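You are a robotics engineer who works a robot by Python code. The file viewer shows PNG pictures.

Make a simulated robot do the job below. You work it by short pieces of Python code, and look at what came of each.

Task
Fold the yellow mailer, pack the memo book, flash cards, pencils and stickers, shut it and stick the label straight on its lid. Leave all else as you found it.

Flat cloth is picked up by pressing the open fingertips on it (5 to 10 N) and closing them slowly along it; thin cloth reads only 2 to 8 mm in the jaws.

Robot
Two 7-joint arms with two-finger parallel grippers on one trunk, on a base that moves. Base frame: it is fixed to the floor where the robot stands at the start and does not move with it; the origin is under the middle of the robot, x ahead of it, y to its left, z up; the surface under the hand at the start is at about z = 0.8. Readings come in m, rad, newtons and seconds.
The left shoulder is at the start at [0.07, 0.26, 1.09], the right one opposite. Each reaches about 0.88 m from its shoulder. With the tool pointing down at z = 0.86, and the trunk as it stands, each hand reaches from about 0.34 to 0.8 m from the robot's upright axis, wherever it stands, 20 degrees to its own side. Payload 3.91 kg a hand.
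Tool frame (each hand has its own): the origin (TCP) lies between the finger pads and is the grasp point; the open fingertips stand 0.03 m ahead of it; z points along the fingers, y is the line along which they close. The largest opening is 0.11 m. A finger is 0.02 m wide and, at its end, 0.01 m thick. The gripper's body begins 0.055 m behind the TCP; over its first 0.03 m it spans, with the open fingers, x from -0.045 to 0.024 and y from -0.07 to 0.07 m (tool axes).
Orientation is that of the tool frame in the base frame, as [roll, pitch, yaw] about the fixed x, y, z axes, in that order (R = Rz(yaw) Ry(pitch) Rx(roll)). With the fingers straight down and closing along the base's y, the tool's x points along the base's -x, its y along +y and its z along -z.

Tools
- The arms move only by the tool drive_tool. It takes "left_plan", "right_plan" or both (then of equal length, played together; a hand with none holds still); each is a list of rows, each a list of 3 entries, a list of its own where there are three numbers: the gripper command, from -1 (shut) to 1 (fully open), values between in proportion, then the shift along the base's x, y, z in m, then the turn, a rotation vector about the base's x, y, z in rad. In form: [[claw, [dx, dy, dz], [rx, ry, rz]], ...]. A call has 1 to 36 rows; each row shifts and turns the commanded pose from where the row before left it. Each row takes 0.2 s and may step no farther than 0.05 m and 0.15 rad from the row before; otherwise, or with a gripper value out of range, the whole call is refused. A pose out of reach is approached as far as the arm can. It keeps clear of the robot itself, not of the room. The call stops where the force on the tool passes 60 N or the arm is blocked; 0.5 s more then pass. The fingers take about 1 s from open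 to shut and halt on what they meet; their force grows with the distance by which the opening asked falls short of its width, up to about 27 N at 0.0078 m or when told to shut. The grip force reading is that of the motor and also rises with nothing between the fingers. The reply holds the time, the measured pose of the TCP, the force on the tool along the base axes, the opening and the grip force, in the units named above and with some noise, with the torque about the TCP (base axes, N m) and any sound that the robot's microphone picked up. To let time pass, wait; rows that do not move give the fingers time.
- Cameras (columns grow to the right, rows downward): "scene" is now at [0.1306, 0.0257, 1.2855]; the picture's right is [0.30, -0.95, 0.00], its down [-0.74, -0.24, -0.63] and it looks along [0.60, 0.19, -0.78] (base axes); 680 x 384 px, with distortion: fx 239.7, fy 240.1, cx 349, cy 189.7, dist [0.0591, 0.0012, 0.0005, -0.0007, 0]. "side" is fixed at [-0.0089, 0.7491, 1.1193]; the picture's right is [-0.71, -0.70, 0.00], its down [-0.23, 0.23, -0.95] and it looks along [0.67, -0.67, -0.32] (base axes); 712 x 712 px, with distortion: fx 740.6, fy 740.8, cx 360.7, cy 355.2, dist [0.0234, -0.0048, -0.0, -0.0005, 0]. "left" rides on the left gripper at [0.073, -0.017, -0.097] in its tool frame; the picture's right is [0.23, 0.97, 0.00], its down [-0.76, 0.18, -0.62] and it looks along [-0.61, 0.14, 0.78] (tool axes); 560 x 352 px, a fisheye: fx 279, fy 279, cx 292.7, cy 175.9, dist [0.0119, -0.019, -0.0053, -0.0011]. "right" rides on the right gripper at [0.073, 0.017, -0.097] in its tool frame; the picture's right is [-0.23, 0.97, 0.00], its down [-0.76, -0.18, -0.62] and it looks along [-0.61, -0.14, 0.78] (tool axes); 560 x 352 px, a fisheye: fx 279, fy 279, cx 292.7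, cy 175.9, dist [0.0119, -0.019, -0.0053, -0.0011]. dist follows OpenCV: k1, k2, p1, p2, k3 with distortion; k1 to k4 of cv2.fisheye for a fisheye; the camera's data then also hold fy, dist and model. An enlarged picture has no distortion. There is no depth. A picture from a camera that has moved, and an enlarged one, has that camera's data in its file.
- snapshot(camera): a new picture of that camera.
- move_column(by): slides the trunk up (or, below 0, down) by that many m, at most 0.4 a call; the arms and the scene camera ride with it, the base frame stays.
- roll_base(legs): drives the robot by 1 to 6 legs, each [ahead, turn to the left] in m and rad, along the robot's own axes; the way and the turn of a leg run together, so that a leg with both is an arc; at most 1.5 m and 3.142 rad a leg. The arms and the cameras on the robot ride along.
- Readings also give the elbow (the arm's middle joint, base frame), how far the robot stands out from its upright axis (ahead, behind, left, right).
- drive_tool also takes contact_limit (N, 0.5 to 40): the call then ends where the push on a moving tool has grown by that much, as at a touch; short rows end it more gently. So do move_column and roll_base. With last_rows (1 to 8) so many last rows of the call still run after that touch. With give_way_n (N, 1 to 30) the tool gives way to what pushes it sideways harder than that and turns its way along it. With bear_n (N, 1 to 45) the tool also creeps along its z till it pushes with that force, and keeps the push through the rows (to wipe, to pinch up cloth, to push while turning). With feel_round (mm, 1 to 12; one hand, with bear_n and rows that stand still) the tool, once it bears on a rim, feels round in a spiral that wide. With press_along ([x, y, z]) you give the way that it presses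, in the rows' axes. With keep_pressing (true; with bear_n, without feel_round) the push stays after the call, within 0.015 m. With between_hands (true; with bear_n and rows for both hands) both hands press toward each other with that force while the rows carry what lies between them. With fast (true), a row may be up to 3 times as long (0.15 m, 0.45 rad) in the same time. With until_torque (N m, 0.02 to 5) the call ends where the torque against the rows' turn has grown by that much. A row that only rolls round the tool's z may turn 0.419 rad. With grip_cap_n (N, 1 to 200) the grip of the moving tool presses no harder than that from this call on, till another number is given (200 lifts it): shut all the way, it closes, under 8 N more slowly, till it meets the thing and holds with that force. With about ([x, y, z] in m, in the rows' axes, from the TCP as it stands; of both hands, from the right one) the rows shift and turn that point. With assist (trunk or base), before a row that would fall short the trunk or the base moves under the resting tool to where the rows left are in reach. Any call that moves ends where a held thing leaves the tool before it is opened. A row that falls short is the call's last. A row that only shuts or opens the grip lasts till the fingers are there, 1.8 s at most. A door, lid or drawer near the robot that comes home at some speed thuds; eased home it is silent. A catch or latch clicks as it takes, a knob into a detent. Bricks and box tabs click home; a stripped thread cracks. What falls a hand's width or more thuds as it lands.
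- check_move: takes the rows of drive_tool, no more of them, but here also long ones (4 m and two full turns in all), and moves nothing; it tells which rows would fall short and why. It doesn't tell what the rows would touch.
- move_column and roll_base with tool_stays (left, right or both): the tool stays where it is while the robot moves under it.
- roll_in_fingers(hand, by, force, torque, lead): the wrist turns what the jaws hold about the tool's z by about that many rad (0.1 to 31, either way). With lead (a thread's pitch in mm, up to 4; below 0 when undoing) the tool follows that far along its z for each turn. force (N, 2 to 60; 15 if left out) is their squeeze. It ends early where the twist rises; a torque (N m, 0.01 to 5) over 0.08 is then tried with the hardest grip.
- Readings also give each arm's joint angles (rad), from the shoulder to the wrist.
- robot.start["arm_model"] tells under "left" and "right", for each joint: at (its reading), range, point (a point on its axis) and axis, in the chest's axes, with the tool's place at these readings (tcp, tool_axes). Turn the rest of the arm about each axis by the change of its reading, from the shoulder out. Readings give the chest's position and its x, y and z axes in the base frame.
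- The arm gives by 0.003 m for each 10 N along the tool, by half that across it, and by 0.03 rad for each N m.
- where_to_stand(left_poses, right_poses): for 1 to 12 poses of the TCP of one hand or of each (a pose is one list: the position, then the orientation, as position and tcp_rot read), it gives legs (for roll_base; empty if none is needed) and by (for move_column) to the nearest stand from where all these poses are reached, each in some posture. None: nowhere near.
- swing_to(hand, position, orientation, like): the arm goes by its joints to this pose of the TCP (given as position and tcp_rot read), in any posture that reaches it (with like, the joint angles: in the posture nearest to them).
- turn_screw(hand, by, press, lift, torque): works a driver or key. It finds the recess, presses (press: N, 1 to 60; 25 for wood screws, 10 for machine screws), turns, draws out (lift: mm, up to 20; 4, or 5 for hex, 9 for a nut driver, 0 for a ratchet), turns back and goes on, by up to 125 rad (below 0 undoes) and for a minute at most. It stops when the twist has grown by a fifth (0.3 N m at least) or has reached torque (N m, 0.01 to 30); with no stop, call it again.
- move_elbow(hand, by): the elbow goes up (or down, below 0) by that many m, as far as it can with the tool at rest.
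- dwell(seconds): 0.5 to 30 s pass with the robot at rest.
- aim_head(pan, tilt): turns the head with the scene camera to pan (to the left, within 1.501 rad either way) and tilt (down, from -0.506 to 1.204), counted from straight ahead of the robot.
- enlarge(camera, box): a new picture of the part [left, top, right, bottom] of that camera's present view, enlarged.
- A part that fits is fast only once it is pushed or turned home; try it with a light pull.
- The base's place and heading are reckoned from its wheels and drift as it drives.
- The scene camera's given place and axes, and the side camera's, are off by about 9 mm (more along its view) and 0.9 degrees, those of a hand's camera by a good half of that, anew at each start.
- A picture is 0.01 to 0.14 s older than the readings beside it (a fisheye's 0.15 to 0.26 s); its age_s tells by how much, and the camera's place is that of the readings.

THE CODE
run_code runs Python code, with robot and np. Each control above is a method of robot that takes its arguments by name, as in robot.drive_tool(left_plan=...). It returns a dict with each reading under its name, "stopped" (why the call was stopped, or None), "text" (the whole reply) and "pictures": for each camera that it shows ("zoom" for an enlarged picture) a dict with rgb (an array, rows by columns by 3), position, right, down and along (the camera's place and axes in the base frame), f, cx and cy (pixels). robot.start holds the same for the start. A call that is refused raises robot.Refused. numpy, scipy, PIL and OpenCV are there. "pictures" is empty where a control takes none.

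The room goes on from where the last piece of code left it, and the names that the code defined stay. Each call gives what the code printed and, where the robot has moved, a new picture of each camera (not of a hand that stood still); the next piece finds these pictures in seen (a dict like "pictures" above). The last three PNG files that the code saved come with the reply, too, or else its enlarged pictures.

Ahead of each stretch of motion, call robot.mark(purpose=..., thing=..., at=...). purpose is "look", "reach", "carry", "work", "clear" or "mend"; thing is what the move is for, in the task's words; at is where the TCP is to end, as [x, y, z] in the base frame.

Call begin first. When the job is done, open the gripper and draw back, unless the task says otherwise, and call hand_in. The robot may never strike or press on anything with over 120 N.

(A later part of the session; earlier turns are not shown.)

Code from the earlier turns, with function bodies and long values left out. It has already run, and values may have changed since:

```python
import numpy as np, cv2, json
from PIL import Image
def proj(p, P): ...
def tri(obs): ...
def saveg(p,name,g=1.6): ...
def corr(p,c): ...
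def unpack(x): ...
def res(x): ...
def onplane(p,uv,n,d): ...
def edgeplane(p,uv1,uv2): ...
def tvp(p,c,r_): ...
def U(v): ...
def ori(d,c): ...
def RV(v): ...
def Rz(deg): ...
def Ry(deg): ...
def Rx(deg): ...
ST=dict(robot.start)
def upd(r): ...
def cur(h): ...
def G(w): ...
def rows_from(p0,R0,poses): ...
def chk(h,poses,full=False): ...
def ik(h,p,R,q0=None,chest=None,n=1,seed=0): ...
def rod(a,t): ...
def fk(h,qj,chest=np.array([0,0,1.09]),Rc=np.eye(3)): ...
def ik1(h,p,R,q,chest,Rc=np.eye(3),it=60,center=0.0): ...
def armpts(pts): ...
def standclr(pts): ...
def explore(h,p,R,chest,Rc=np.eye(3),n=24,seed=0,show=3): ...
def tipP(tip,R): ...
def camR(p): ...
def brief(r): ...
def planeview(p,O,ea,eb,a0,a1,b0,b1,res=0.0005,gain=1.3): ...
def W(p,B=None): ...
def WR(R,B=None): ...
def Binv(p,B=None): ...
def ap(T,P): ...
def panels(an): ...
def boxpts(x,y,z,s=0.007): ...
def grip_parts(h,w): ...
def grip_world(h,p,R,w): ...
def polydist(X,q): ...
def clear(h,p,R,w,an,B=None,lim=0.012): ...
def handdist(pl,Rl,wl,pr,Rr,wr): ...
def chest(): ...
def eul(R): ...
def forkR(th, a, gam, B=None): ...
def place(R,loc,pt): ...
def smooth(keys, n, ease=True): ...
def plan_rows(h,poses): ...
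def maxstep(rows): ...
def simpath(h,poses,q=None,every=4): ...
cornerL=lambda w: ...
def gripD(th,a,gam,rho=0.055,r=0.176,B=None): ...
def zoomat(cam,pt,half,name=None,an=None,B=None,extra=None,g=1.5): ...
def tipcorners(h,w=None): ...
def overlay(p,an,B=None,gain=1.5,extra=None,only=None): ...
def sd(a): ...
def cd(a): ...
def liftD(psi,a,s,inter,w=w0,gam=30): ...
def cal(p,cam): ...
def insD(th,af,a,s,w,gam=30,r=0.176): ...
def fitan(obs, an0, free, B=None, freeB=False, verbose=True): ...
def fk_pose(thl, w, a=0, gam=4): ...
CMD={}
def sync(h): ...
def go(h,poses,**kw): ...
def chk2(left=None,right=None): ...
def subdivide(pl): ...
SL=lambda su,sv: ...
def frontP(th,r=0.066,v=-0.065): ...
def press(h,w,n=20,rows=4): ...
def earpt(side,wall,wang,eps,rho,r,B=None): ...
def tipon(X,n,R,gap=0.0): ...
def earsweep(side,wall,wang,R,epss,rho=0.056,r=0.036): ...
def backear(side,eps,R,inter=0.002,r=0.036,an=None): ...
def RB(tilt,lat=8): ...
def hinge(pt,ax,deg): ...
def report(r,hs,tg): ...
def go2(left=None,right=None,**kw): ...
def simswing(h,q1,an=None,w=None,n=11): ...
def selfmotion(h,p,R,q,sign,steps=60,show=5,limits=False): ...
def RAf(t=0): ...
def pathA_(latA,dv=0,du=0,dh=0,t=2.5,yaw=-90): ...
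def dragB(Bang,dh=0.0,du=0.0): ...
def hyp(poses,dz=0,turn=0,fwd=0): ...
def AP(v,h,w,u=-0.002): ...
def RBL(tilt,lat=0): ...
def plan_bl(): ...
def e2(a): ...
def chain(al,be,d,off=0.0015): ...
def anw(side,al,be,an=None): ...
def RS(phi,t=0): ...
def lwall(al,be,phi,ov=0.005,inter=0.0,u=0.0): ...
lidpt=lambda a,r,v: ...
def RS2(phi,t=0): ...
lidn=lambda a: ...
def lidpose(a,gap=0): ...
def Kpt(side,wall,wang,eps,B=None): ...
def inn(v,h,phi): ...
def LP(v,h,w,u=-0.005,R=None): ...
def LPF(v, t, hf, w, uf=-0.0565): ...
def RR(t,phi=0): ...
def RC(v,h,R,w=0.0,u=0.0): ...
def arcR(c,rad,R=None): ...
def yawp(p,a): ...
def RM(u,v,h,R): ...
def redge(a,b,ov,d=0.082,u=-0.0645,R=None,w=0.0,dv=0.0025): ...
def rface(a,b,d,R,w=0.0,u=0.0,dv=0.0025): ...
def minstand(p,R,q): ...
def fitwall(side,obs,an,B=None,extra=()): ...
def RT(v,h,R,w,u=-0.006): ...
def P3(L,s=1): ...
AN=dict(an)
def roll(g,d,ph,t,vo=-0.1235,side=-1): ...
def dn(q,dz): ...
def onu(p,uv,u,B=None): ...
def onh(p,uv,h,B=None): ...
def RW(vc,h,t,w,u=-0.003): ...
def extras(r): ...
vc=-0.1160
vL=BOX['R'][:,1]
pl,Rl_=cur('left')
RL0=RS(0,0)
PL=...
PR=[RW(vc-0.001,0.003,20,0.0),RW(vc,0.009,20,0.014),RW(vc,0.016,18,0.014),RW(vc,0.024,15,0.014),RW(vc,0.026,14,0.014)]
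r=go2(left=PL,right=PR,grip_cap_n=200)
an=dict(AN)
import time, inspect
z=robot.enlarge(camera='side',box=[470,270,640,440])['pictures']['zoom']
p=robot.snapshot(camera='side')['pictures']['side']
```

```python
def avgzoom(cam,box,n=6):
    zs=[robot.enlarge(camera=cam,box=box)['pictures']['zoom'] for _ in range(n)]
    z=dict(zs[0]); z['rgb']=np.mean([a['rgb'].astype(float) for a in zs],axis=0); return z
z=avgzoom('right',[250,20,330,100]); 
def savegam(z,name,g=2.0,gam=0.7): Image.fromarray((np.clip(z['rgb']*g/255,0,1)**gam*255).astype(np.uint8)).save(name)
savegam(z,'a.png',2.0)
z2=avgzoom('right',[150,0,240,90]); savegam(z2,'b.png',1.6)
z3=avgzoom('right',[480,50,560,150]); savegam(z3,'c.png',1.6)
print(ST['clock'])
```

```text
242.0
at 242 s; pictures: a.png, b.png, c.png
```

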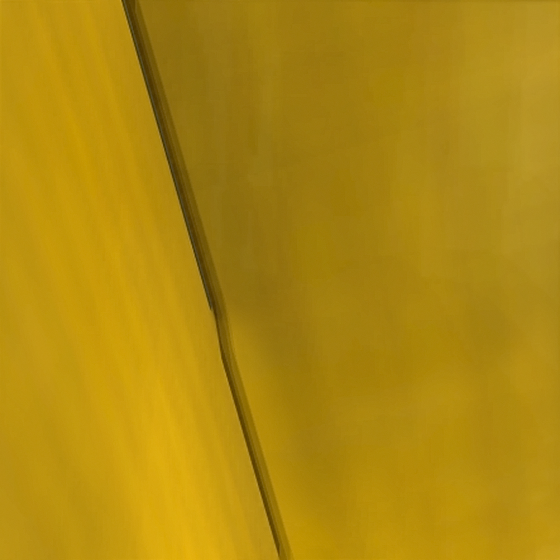

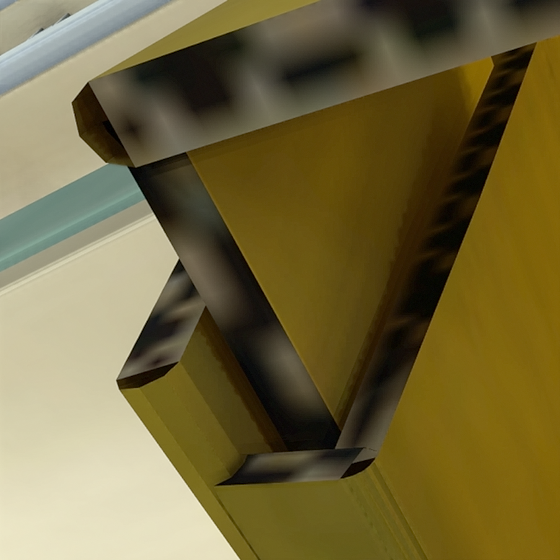

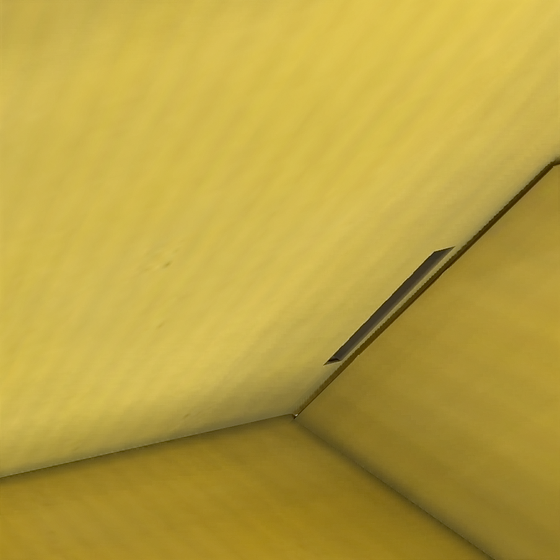

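```python
z=avgzoom('side',[100,390,220,510]); savegam(z,'a.png',1.6)
p=robot.snapshot(camera='left')['pictures']['left']; saveg(p,'b.png',1.5)
p=robot.snapshot(camera='scene')['pictures']['scene']; saveg(p,'c.png',1.3)
```

```text
at 242 s; pictures: a.png, b.png, c.png
```

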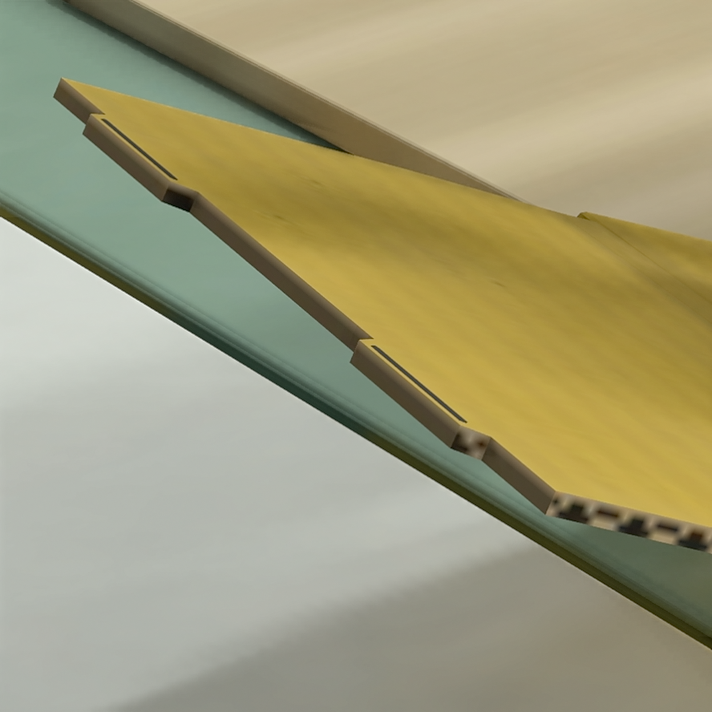

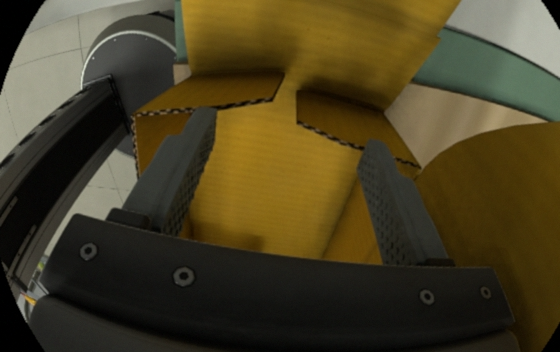

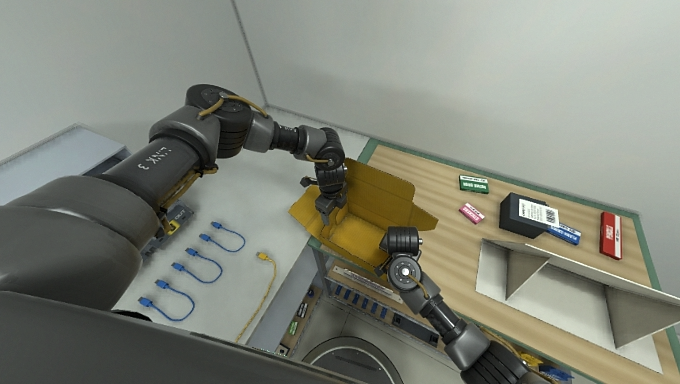

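```python
z=avgzoom('right',[530,75,560,125],10); savegam(z,'a.png',1.5,0.6)
z=avgzoom('side',[150,435,195,480],10); savegam(z,'b.png',1.8,0.6)
z=zoomat('scene',W([0,0.1,0.0]),50); savegam(z,'c.png',1.5)
```

```text
at 242 s; pictures: a.png, b.png, c.png
```

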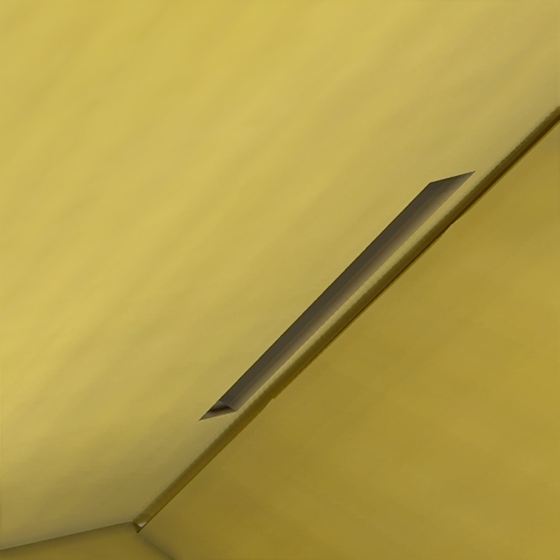

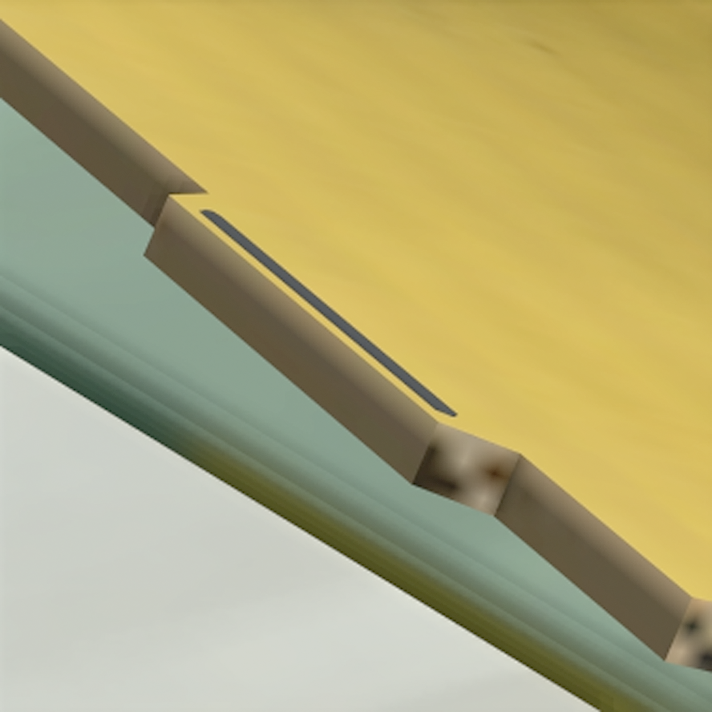

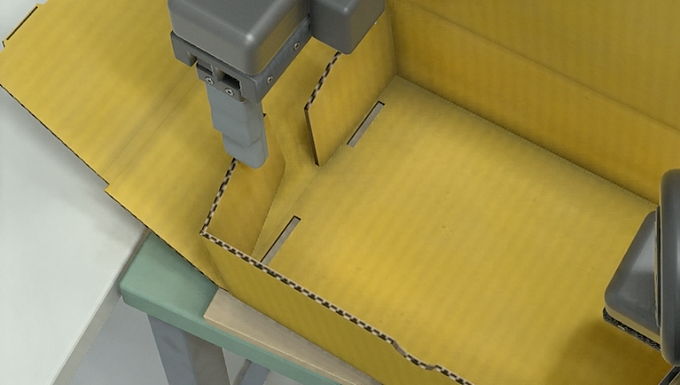

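```python
p=robot.snapshot(camera='side')['pictures']['side']
print(proj(cal(p,'side'),[W([0.07,-0.113,0.012]),W([0.04,-0.113,0.012]),W([-0.078,-0.116,0.095]),W([0.078,-0.116,0.095])]))
z=avgzoom('side',[448,352,498,402],12); savegam(z,'a.png',3.0,0.6); zA=cal(z,'side')
z=avgzoom('side',[555,320,595,360],12); savegam(z,'b.png',2.5,0.6); zB=cal(z,'side')
z=avgzoom('side',[445,285,485,325],12); savegam(z,'c.png',2.5,0.6); zC=cal(z,'side')
```

```text
[[456.3818 378.7853]
 [476.1369 386.4866]
 [575.5722 339.0161]
 [455.9119 304.8744]]
at 242 s; pictures: a.png, b.png, c.png
```

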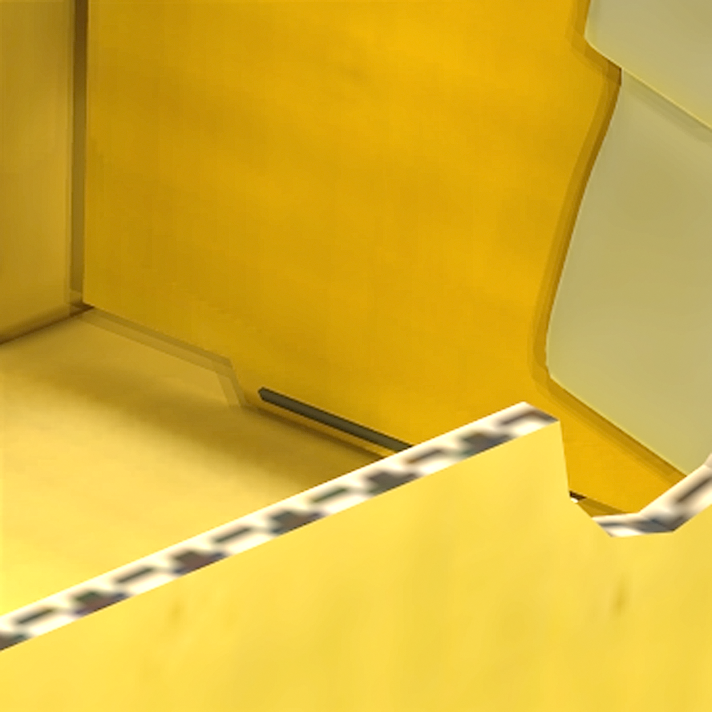

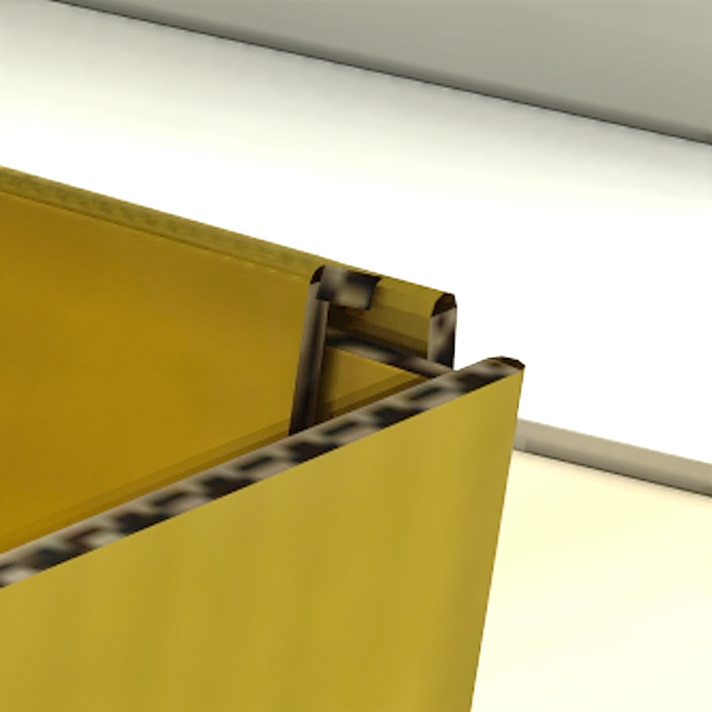

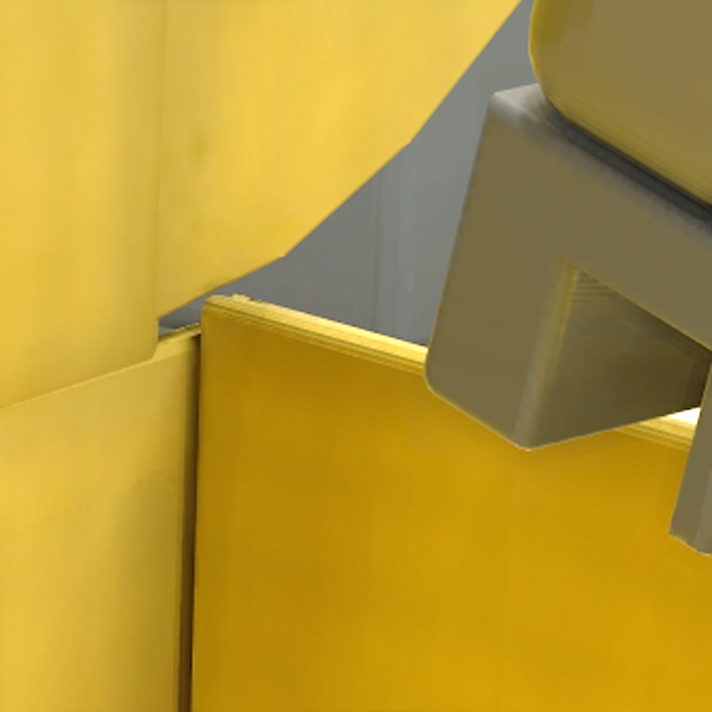

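```python
pR,RRr=cur('right')
print('tips in box frame',Binv(tipcorners('right')).round(4))
ps=cal(robot.snapshot(camera='side')['pictures']['side'],'side')
z=cal(avgzoom('side',[440,250,600,410],6),'side'); zS=z
pts=np.array([[x,y,-0.055] for x in(-0.045,0.024) for y in(-0.07,0,0.07)])@RRr.T+pR
im=(np.clip(z['rgb']*2.5/255,0,1)**0.7*255).astype(np.uint8).copy()
for uv in proj(z,np.vstack([pts,tipcorners('right')])): cv2.circle(im,(int(uv[0]),int(uv[1])),2,(255,0,0),-1)
Image.fromarray(im).save('a.png')
print(Binv(pts).round(4))
pL,RLl=cur('left')
z=cal(avgzoom('side',[230,220,420,410],6),'side')
pts=np.array([[x,y,-0.055] for x in(-0.045,0.024) for y in(-0.07,0,0.07)])@RLl.T+pL
im=(np.clip(z['rgb']*2.5/255,0,1)**0.7*255).astype(np.uint8).copy()
for uv in proj(z,np.vstack([pts,tipcorners('left')])): cv2.circle(im,(int(uv[0]),int(uv[1])),2,(255,0,0),-1)
Image.fromarray(im).save('b.png')
```

```text
tips in box frame [[-0.0032 -0.1095  0.0273]
 [-0.0031 -0.0995  0.0273]
 [ 0.0162 -0.1096  0.0322]
 [ 0.0163 -0.0996  0.0322]
 [-0.0032 -0.1235  0.0274]
 [-0.0033 -0.1335  0.0274]
 [ 0.0162 -0.1236  0.0323]
 [ 0.0161 -0.1336  0.0323]]
[[ 0.0291 -0.1863  0.1235]
 [ 0.0294 -0.1163  0.1232]
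 [ 0.0296 -0.0463  0.123 ]
 [-0.0378 -0.1861  0.1066]
 [-0.0375 -0.1161  0.1064]
 [-0.0373 -0.0461  0.1061]]
at 242 s; pictures: a.png, b.png
```

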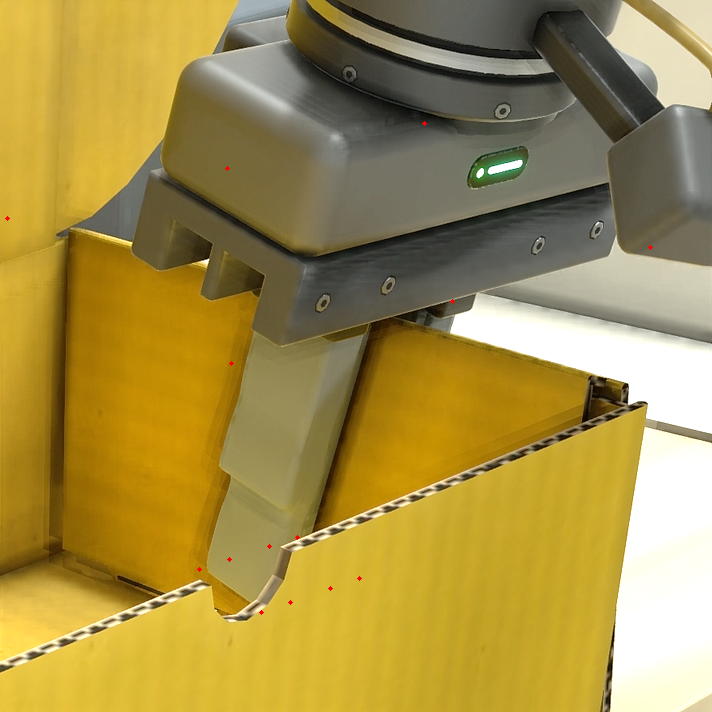

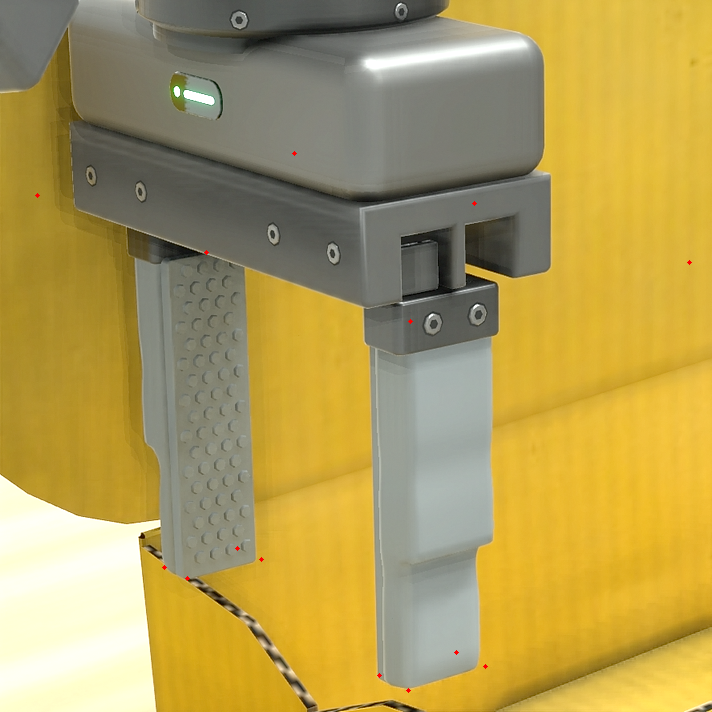

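```python
tg=RW(-0.116,0.012,14,0.014)
P=smooth([(*CMD['right'],0.014),tg],4)
print(chk2(right=P))
robot.mark(purpose='mend',thing='yellow mailer',at=[float(a) for a in tg[0]])
r=go('right',P); print(extras(r))
print(Binv(tipcorners('right'))[[0,4]].round(4))
z=zoomat('side',W([0,0,0.04]),200,'a.png',an=dict(AN,oR=90,sR=68,iR=112))
z=zoomat('scene',W([0,0.05,0.04]),70,'b.png',an=dict(AN,oR=90,sR=68,iR=112))
```

```text
every row is in reach
stopped: None
right [0.3807 0.1386 0.8554] err mm [-1.8 -1.7  0.7] rot err [-0.1 -0.1 -0.2] open 0.014 gf 0.6
   left F [0.1, -1.6, 0.4] T [0.03, 0.03, -0.07] q [ 1.37  0.28 -2.05  1.35 -1.01 -0.07  0.78] elb [0.28 0.53 1.32] 
   right F [-0.9, -0.6, 0.2] T [0.07, 0.01, -0.03] q [ 0.25 -0.01 -0.87  1.44  0.7  -1.5   0.48] elb [ 0.14 -0.08  1.05] 
[('stopped', None), ('clock', 243.3), ('ok', True)]
[[-0.0045 -0.1109  0.0127]
 [-0.0045 -0.1249  0.0127]]
at 243 s; pictures: scene, right, side, a.png, b.png
```

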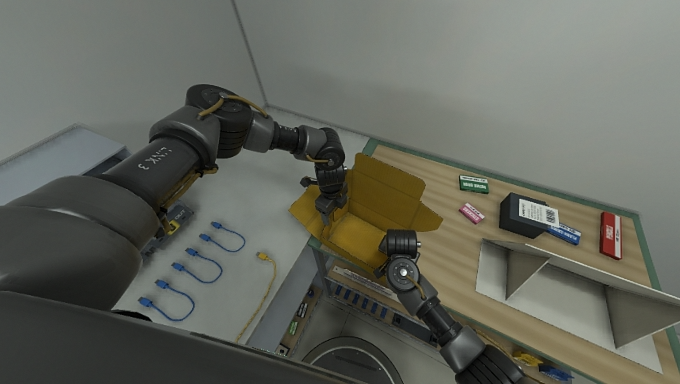

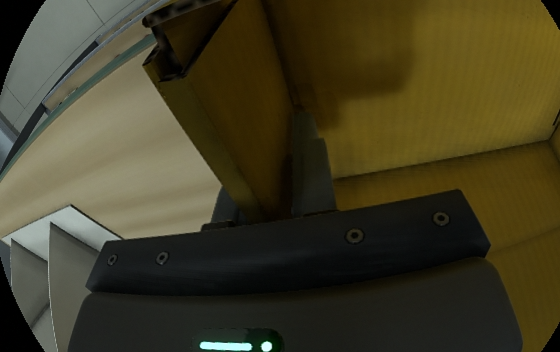

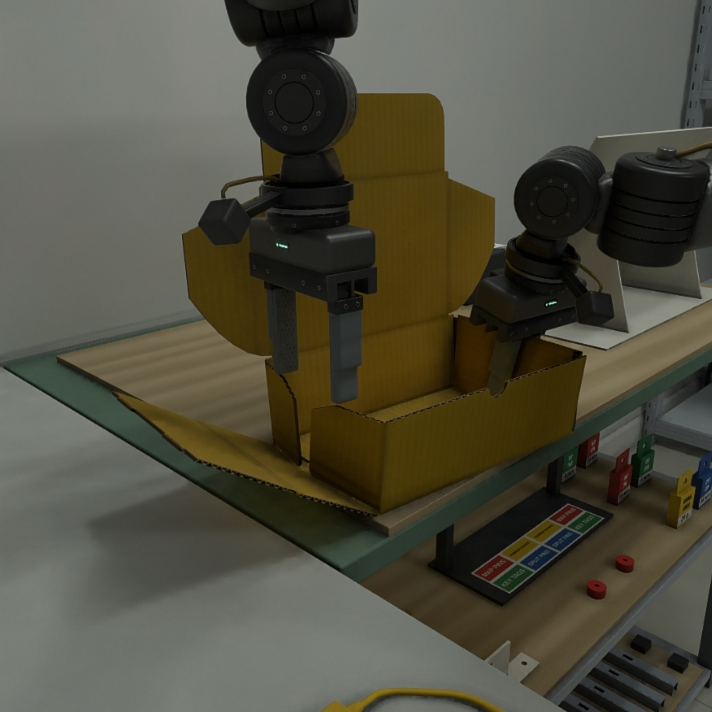

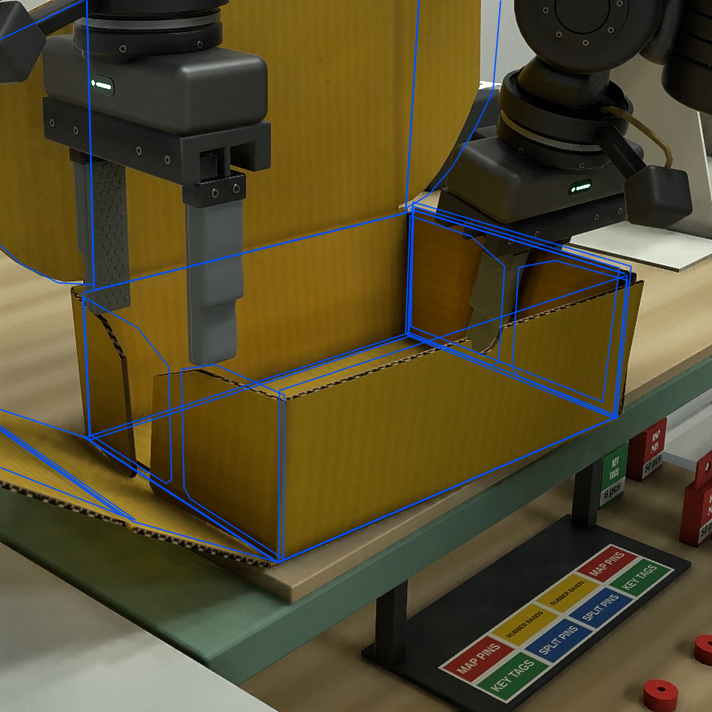

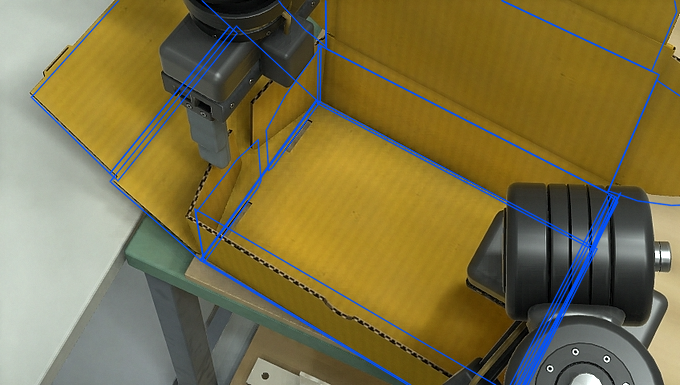

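```python
z1=zoomat('side',W([0,0.13,0.045]),100); savegam(z1,'a.png',1.8,0.8)
z2=zoomat('scene',W([0,0.13,0.04]),40); savegam(z2,'b.png',1.5,0.8)
z3=cal(robot.enlarge(camera='left',box=[110,0,460,200])['pictures']['zoom'],'left'); savegam(z3,'c.png',1.6,0.8)
```

```text
at 243 s; pictures: a.png, b.png, c.png
```

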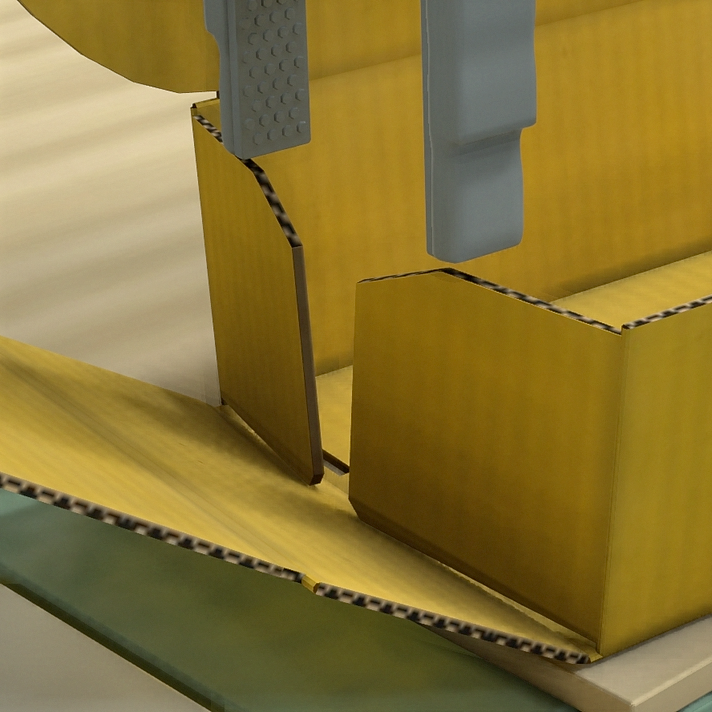

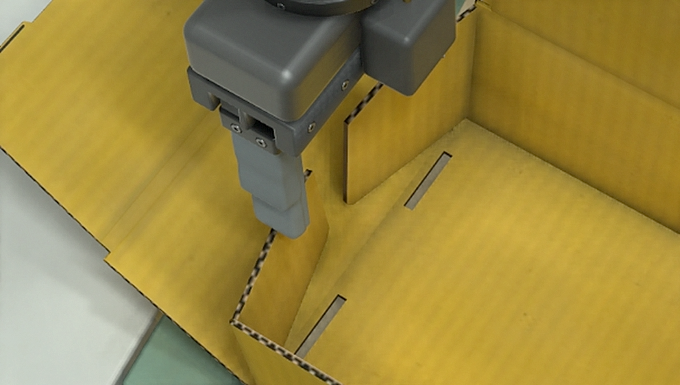

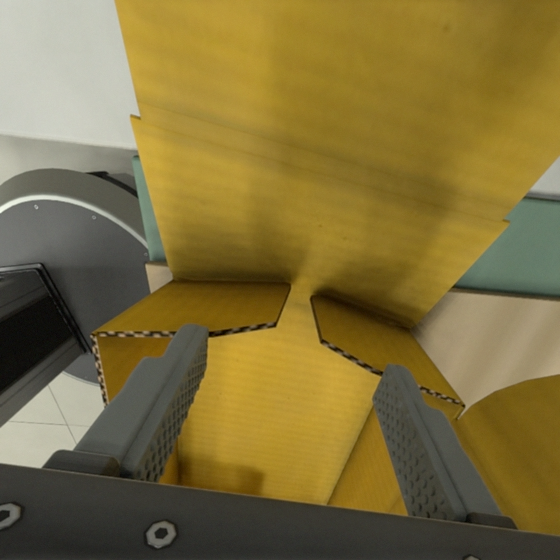

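```python
def RP(u,v,h,t,ph,w,y=0.0):   # palm's low edge (tool x=.024,z=-.055,y) at box point
    R=RR(t,ph); return (place(R,[0.024,y,-0.055],W([u,v,h])),R,w)
p0,R0=CMD['right']; print('cmd palm edge',Binv(p0+R0@np.array([0.024,0,-0.055])).round(4))
tg=RP(-0.042,-0.116,0.0805,21,0,0.014)
P=smooth([(p0,R0,0.014),RP(-0.041,-0.116,0.087,19,0,0.014),tg],5)
print(chk2(right=P))
robot.mark(purpose='work',thing='yellow mailer',at=[float(a) for a in tg[0]])
r=go('right',P+[P[-1]]*2); print(extras(r))
def rstate():
    p,R=cur('right'); print('palm edge',Binv(p+R@np.array([0.024,0,-0.055])).round(4),'tips',Binv(tipcorners('right'))[[0,1,4]].round(4).tolist())
rstate()
def wallpics():
    z=avgzoom('side',[550,325,600,375],6); savegam(z,'a.png',2.5,0.6)
    z=avgzoom('side',[448,365,508,425],6); savegam(z,'b.png',3.0,0.6)
    z=avgzoom('right',[100,0,360,160],3); savegam(z,'c.png',2.0,0.7)
wallpics()
```

```text
cmd palm edge [-0.0371 -0.116   0.0911]
every row is in reach
stopped: None
right [0.3799 0.1386 0.8527] err mm [-3.3 -1.6  3.7] rot err [-0.2  0.2 -0.3] open 0.0144 gf 1.8
   left F [-0.04, 0.19, -0.1] T [-0.03, -0.02, 0.0] q [ 1.37  0.28 -2.05  1.35 -1.01 -0.08  0.78] elb [0.28 0.53 1.32] 
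   right F [-1.08, -2.72, 7.08] T [0.03, 0.28, 0.06] q [ 0.28  0.04 -1.03  1.44  0.78 -1.44  0.55] elb [ 0.16 -0.1   1.05] 
[('stopped', None), ('clock', 244.8), ('ok', True)]
palm edge [-0.0449 -0.1176  0.0844] tips [[-0.0016, -0.1109, 0.0099], [-0.0016, -0.1009, 0.0098], [-0.0017, -0.1253, 0.0099]]
at 245 s; pictures: scene, right, side, a.png, b.png, c.png
```

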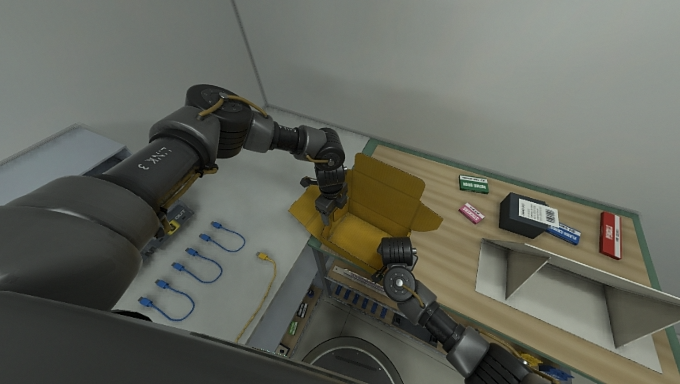

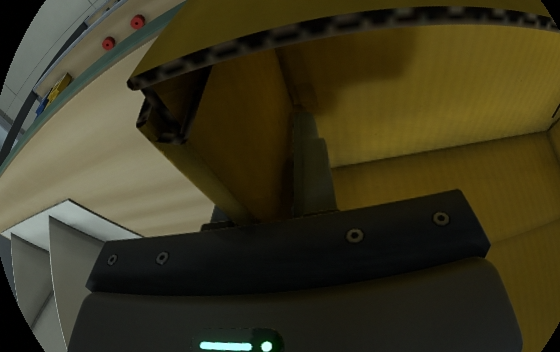

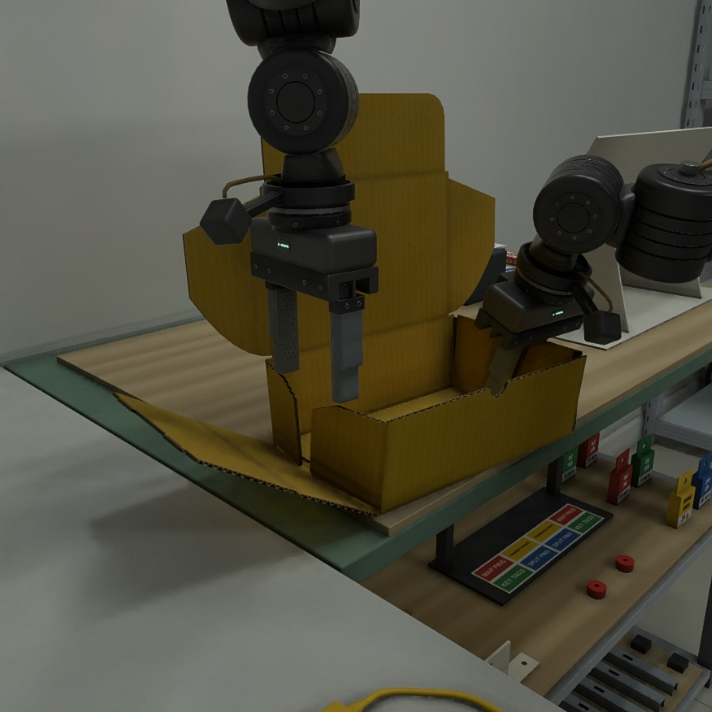

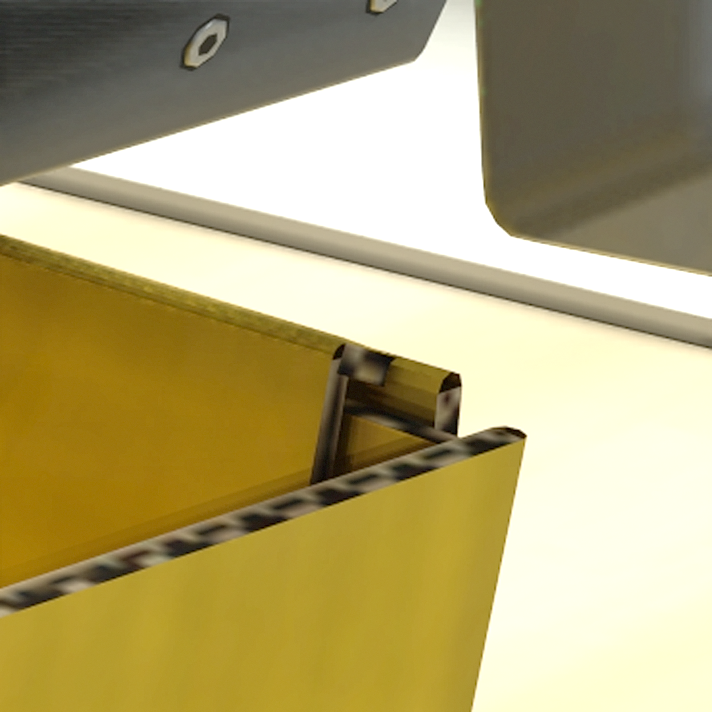

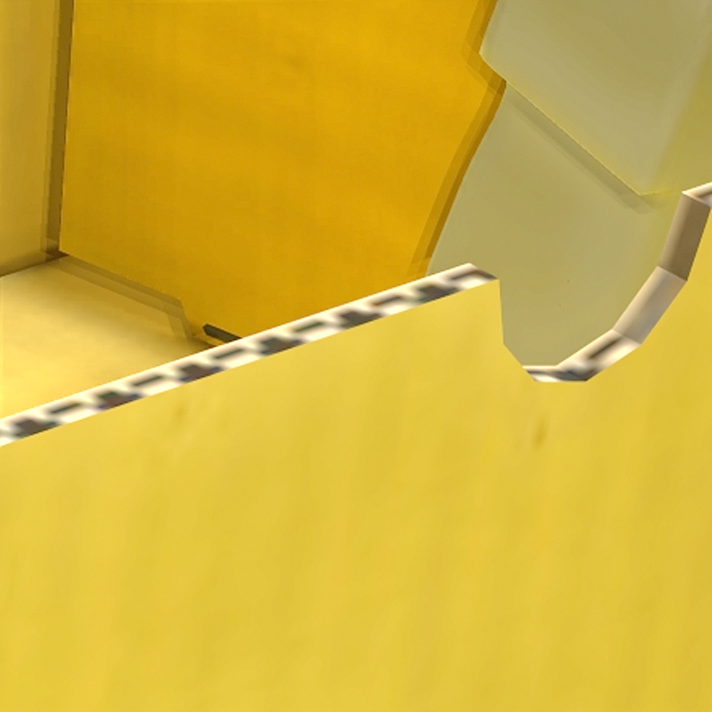

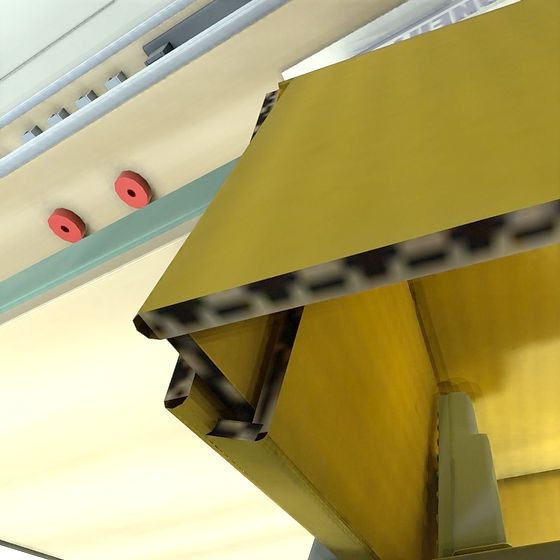

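```python
P=smooth([(*CMD['right'],0.014),RP(-0.042,-0.116,0.0805,21,-5,0.0205)],4)
print(chk2(right=P))
r=go('right',P+[P[-1]]*2); print(extras(r)); rstate()
wallpics()
```

```text
every row is in reach
stopped: None
right [0.3811 0.1376 0.8538] err mm [-1.6  1.1  4.7] rot err [ 0.5  0.3 -0.2] open 0.0198 gf 4.4
   left F [-0.08, 0.0, -0.17] T [0.0, -0.01, -0.04] q [ 1.37  0.29 -2.05  1.35 -1.01 -0.08  0.78] elb [0.28 0.53 1.32] 
   right F [-0.38, 1.9, 6.9] T [0.18, 0.28, -0.07] q [ 0.34  0.04 -1.13  1.4   0.83 -1.51  0.57] elb [ 0.17 -0.09  1.06] 
[('stopped', None), ('clock', 246.6), ('ok', True)]
palm edge [-0.0435 -0.1153  0.0855] tips [[-0.0004, -0.1114, 0.0103], [-0.0004, -0.1015, 0.0095], [-0.0005, -0.1312, 0.0119]]
at 247 s; pictures: scene, right, side, a.png, b.png, c.png
```

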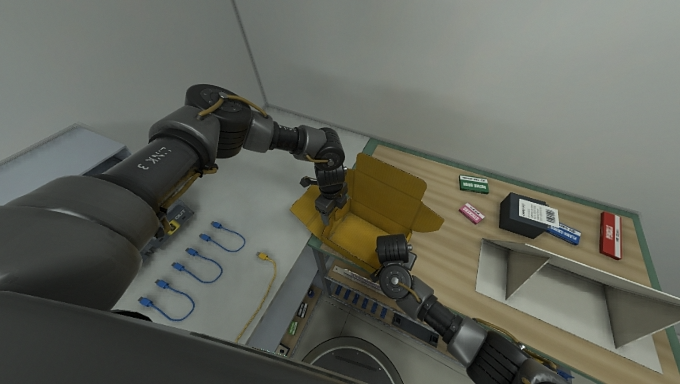

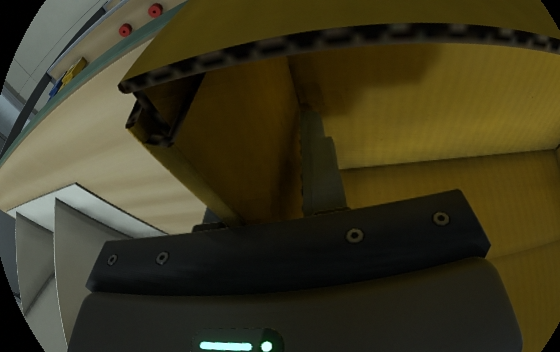

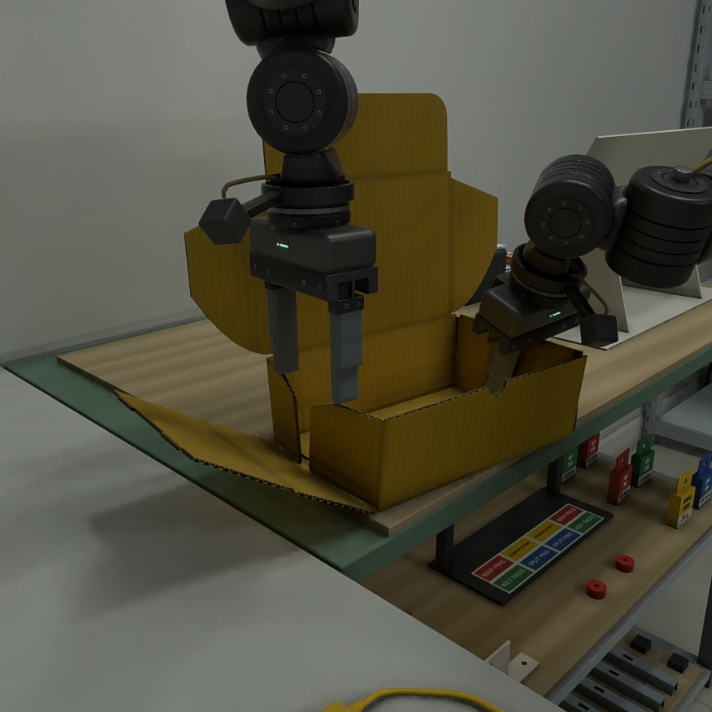

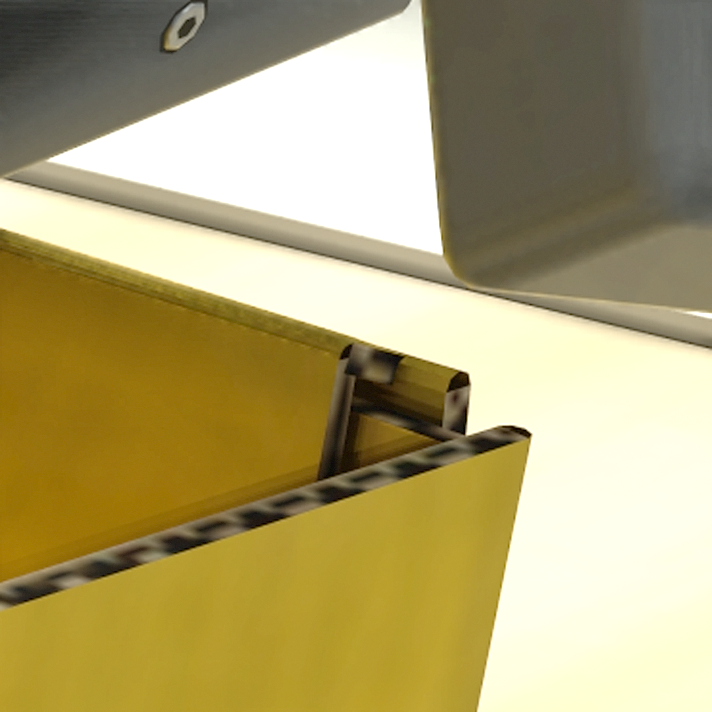

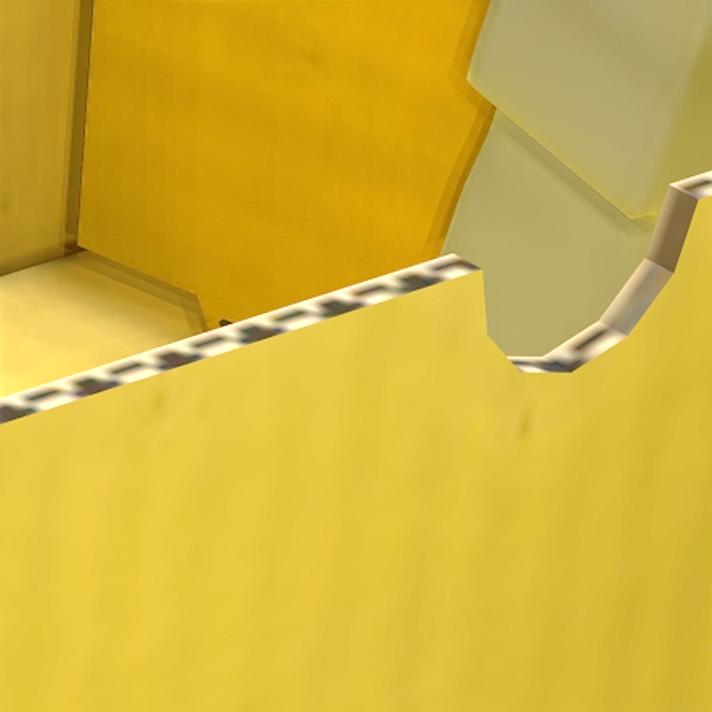

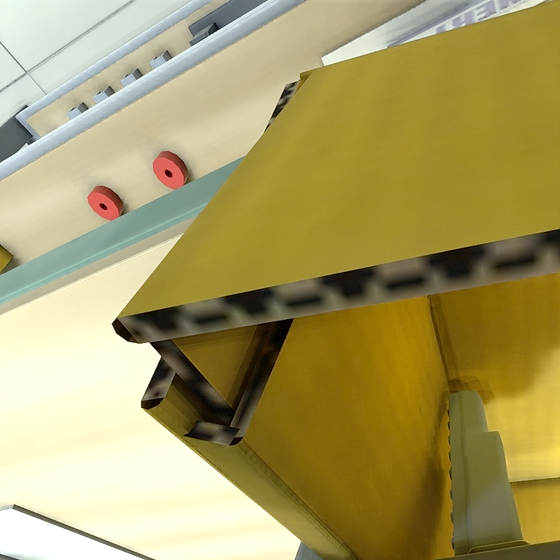

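```python
zc=cal(avgzoom('right',[200,0,330,130],6),'right'); savegam(zc,'a.png',2.2,0.7)
zd=cal(avgzoom('right',[100,50,230,180],6),'right'); savegam(zd,'b.png',2.0,0.7)
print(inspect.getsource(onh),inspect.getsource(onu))
```

```text
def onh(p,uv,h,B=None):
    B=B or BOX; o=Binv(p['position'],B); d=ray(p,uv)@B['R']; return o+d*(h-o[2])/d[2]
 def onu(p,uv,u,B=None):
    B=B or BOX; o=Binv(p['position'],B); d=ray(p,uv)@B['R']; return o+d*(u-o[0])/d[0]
at 247 s; pictures: a.png, b.png
```

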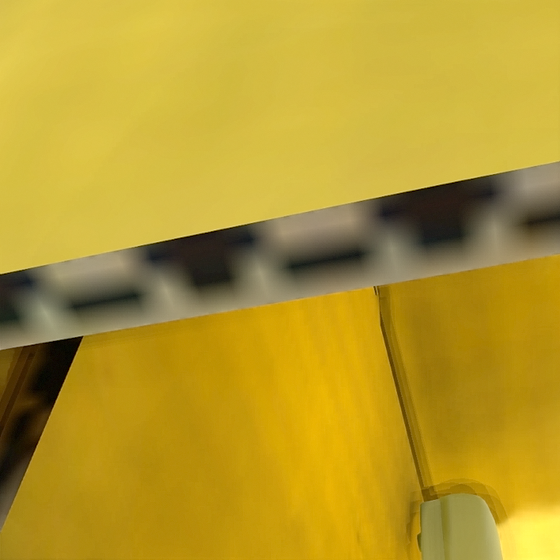

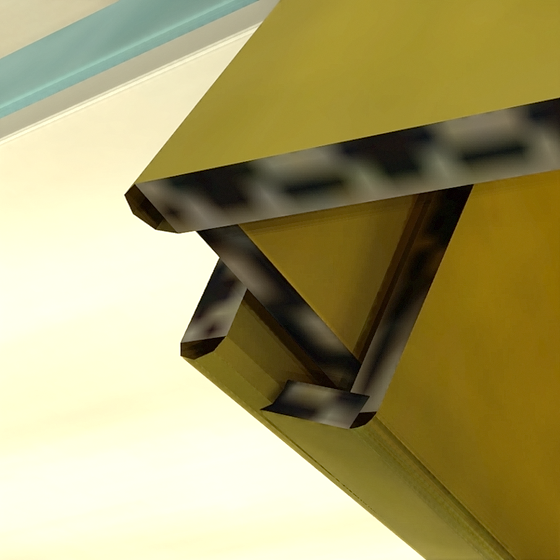

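```python
print('foot',onh(zc,(380,320),0.0037).round(4),onh(zc,(423,500),0.0037).round(4))
for du in (0,-0.002,0.002):
    print(du,'strip',[onu(zd,p,-0.076+du)[1:].round(4).tolist() for p in [(268,408),(350,428),(289,380),(368,395)]])
    print('   outer',[onu(zd,p,-0.0802+du)[1:].round(4).tolist() for p in [(182,343),(226,337),(220,260),(247,290)]])
    print('   inner',[onu(zd,p,-0.0758+du)[1:].round(4).tolist() for p in [(377,412),(472,186),(352,390),(440,190)]])
ze=cal(avgzoom('right',[170,0,260,90],6),'right'); savegam(ze,'a.png',2.0,0.7)
print('top edge dir',onh(zd,(182,357),0.082).round(4),onh(zd,(420,557),0.082).round(4))
```

```text
foot [-0.0277 -0.1106  0.0037] [ 0.006  -0.1109  0.0037]
0 strip [[-0.1246, 0.0822], [-0.1193, 0.0843], [-0.1239, 0.0805], [-0.1188, 0.0823]]
   outer [[-0.1265, 0.0811], [-0.124, 0.0812], [-0.1265, 0.0754], [-0.1239, 0.0781]]
   inner [[-0.1182, 0.0833], [-0.116, 0.0666], [-0.1201, 0.0816], [-0.1182, 0.0664]]
-0.002 strip [[-0.1225, 0.0841], [-0.1175, 0.086], [-0.1218, 0.0824], [-0.1171, 0.0841]]
   outer [[-0.1238, 0.0834], [-0.1215, 0.0835], [-0.1238, 0.0781], [-0.1214, 0.0806]]
   inner [[-0.1165, 0.0851], [-0.1145, 0.0695], [-0.1182, 0.0835], [-0.1164, 0.0694]]
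0.002 strip [[-0.1268, 0.0804], [-0.1211, 0.0826], [-0.1261, 0.0785], [-0.1206, 0.0804]]
   outer [[-0.1292, 0.0789], [-0.1265, 0.0789], [-0.1292, 0.0727], [-0.1264, 0.0756]]
   inner [[-0.1199, 0.0815], [-0.1176, 0.0637], [-0.1219, 0.0797], [-0.1199, 0.0635]]
top edge dir [-0.0801 -0.1262  0.082 ] [-0.0587 -0.1261  0.082 ]
at 247 s; pictures: a.png
```

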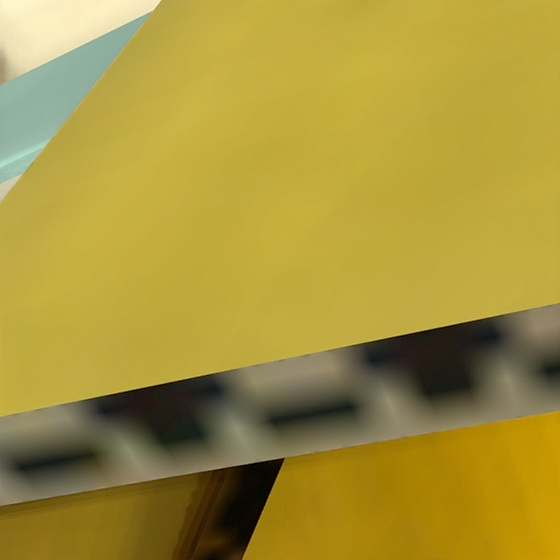

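```python
zf=cal(avgzoom('right',[150,0,260,60],6),'right'); savegam(zf,'a.png',1.6,0.7)
zg=cal(avgzoom('side',[555,395,600,440],8),'side'); savegam(zg,'b.png',2.0,0.7)
print('ear hinge top',[onh(zd,p,0.081).round(4) for p in [(128,192),(160,225),(200,232),(238,226),(335,385),(360,365)]])
p=robot.snapshot(camera='right')['pictures']['right']; print(proj(cal(p,'right'),[W([-0.0802,-0.121,0])]))
```

```text
ear hinge top [array([-0.0881, -0.1219,  0.081 ]), array([-0.0864, -0.122 ,  0.081 ]), array([-0.0858, -0.1206,  0.081 ]), array([-0.0857, -0.1188,  0.081 ]), array([-0.0757, -0.1213,  0.081 ]), array([-0.0769, -0.119 ,  0.081 ])]
[[231.9445 -38.0806]]
at 247 s; pictures: a.png, b.png
```

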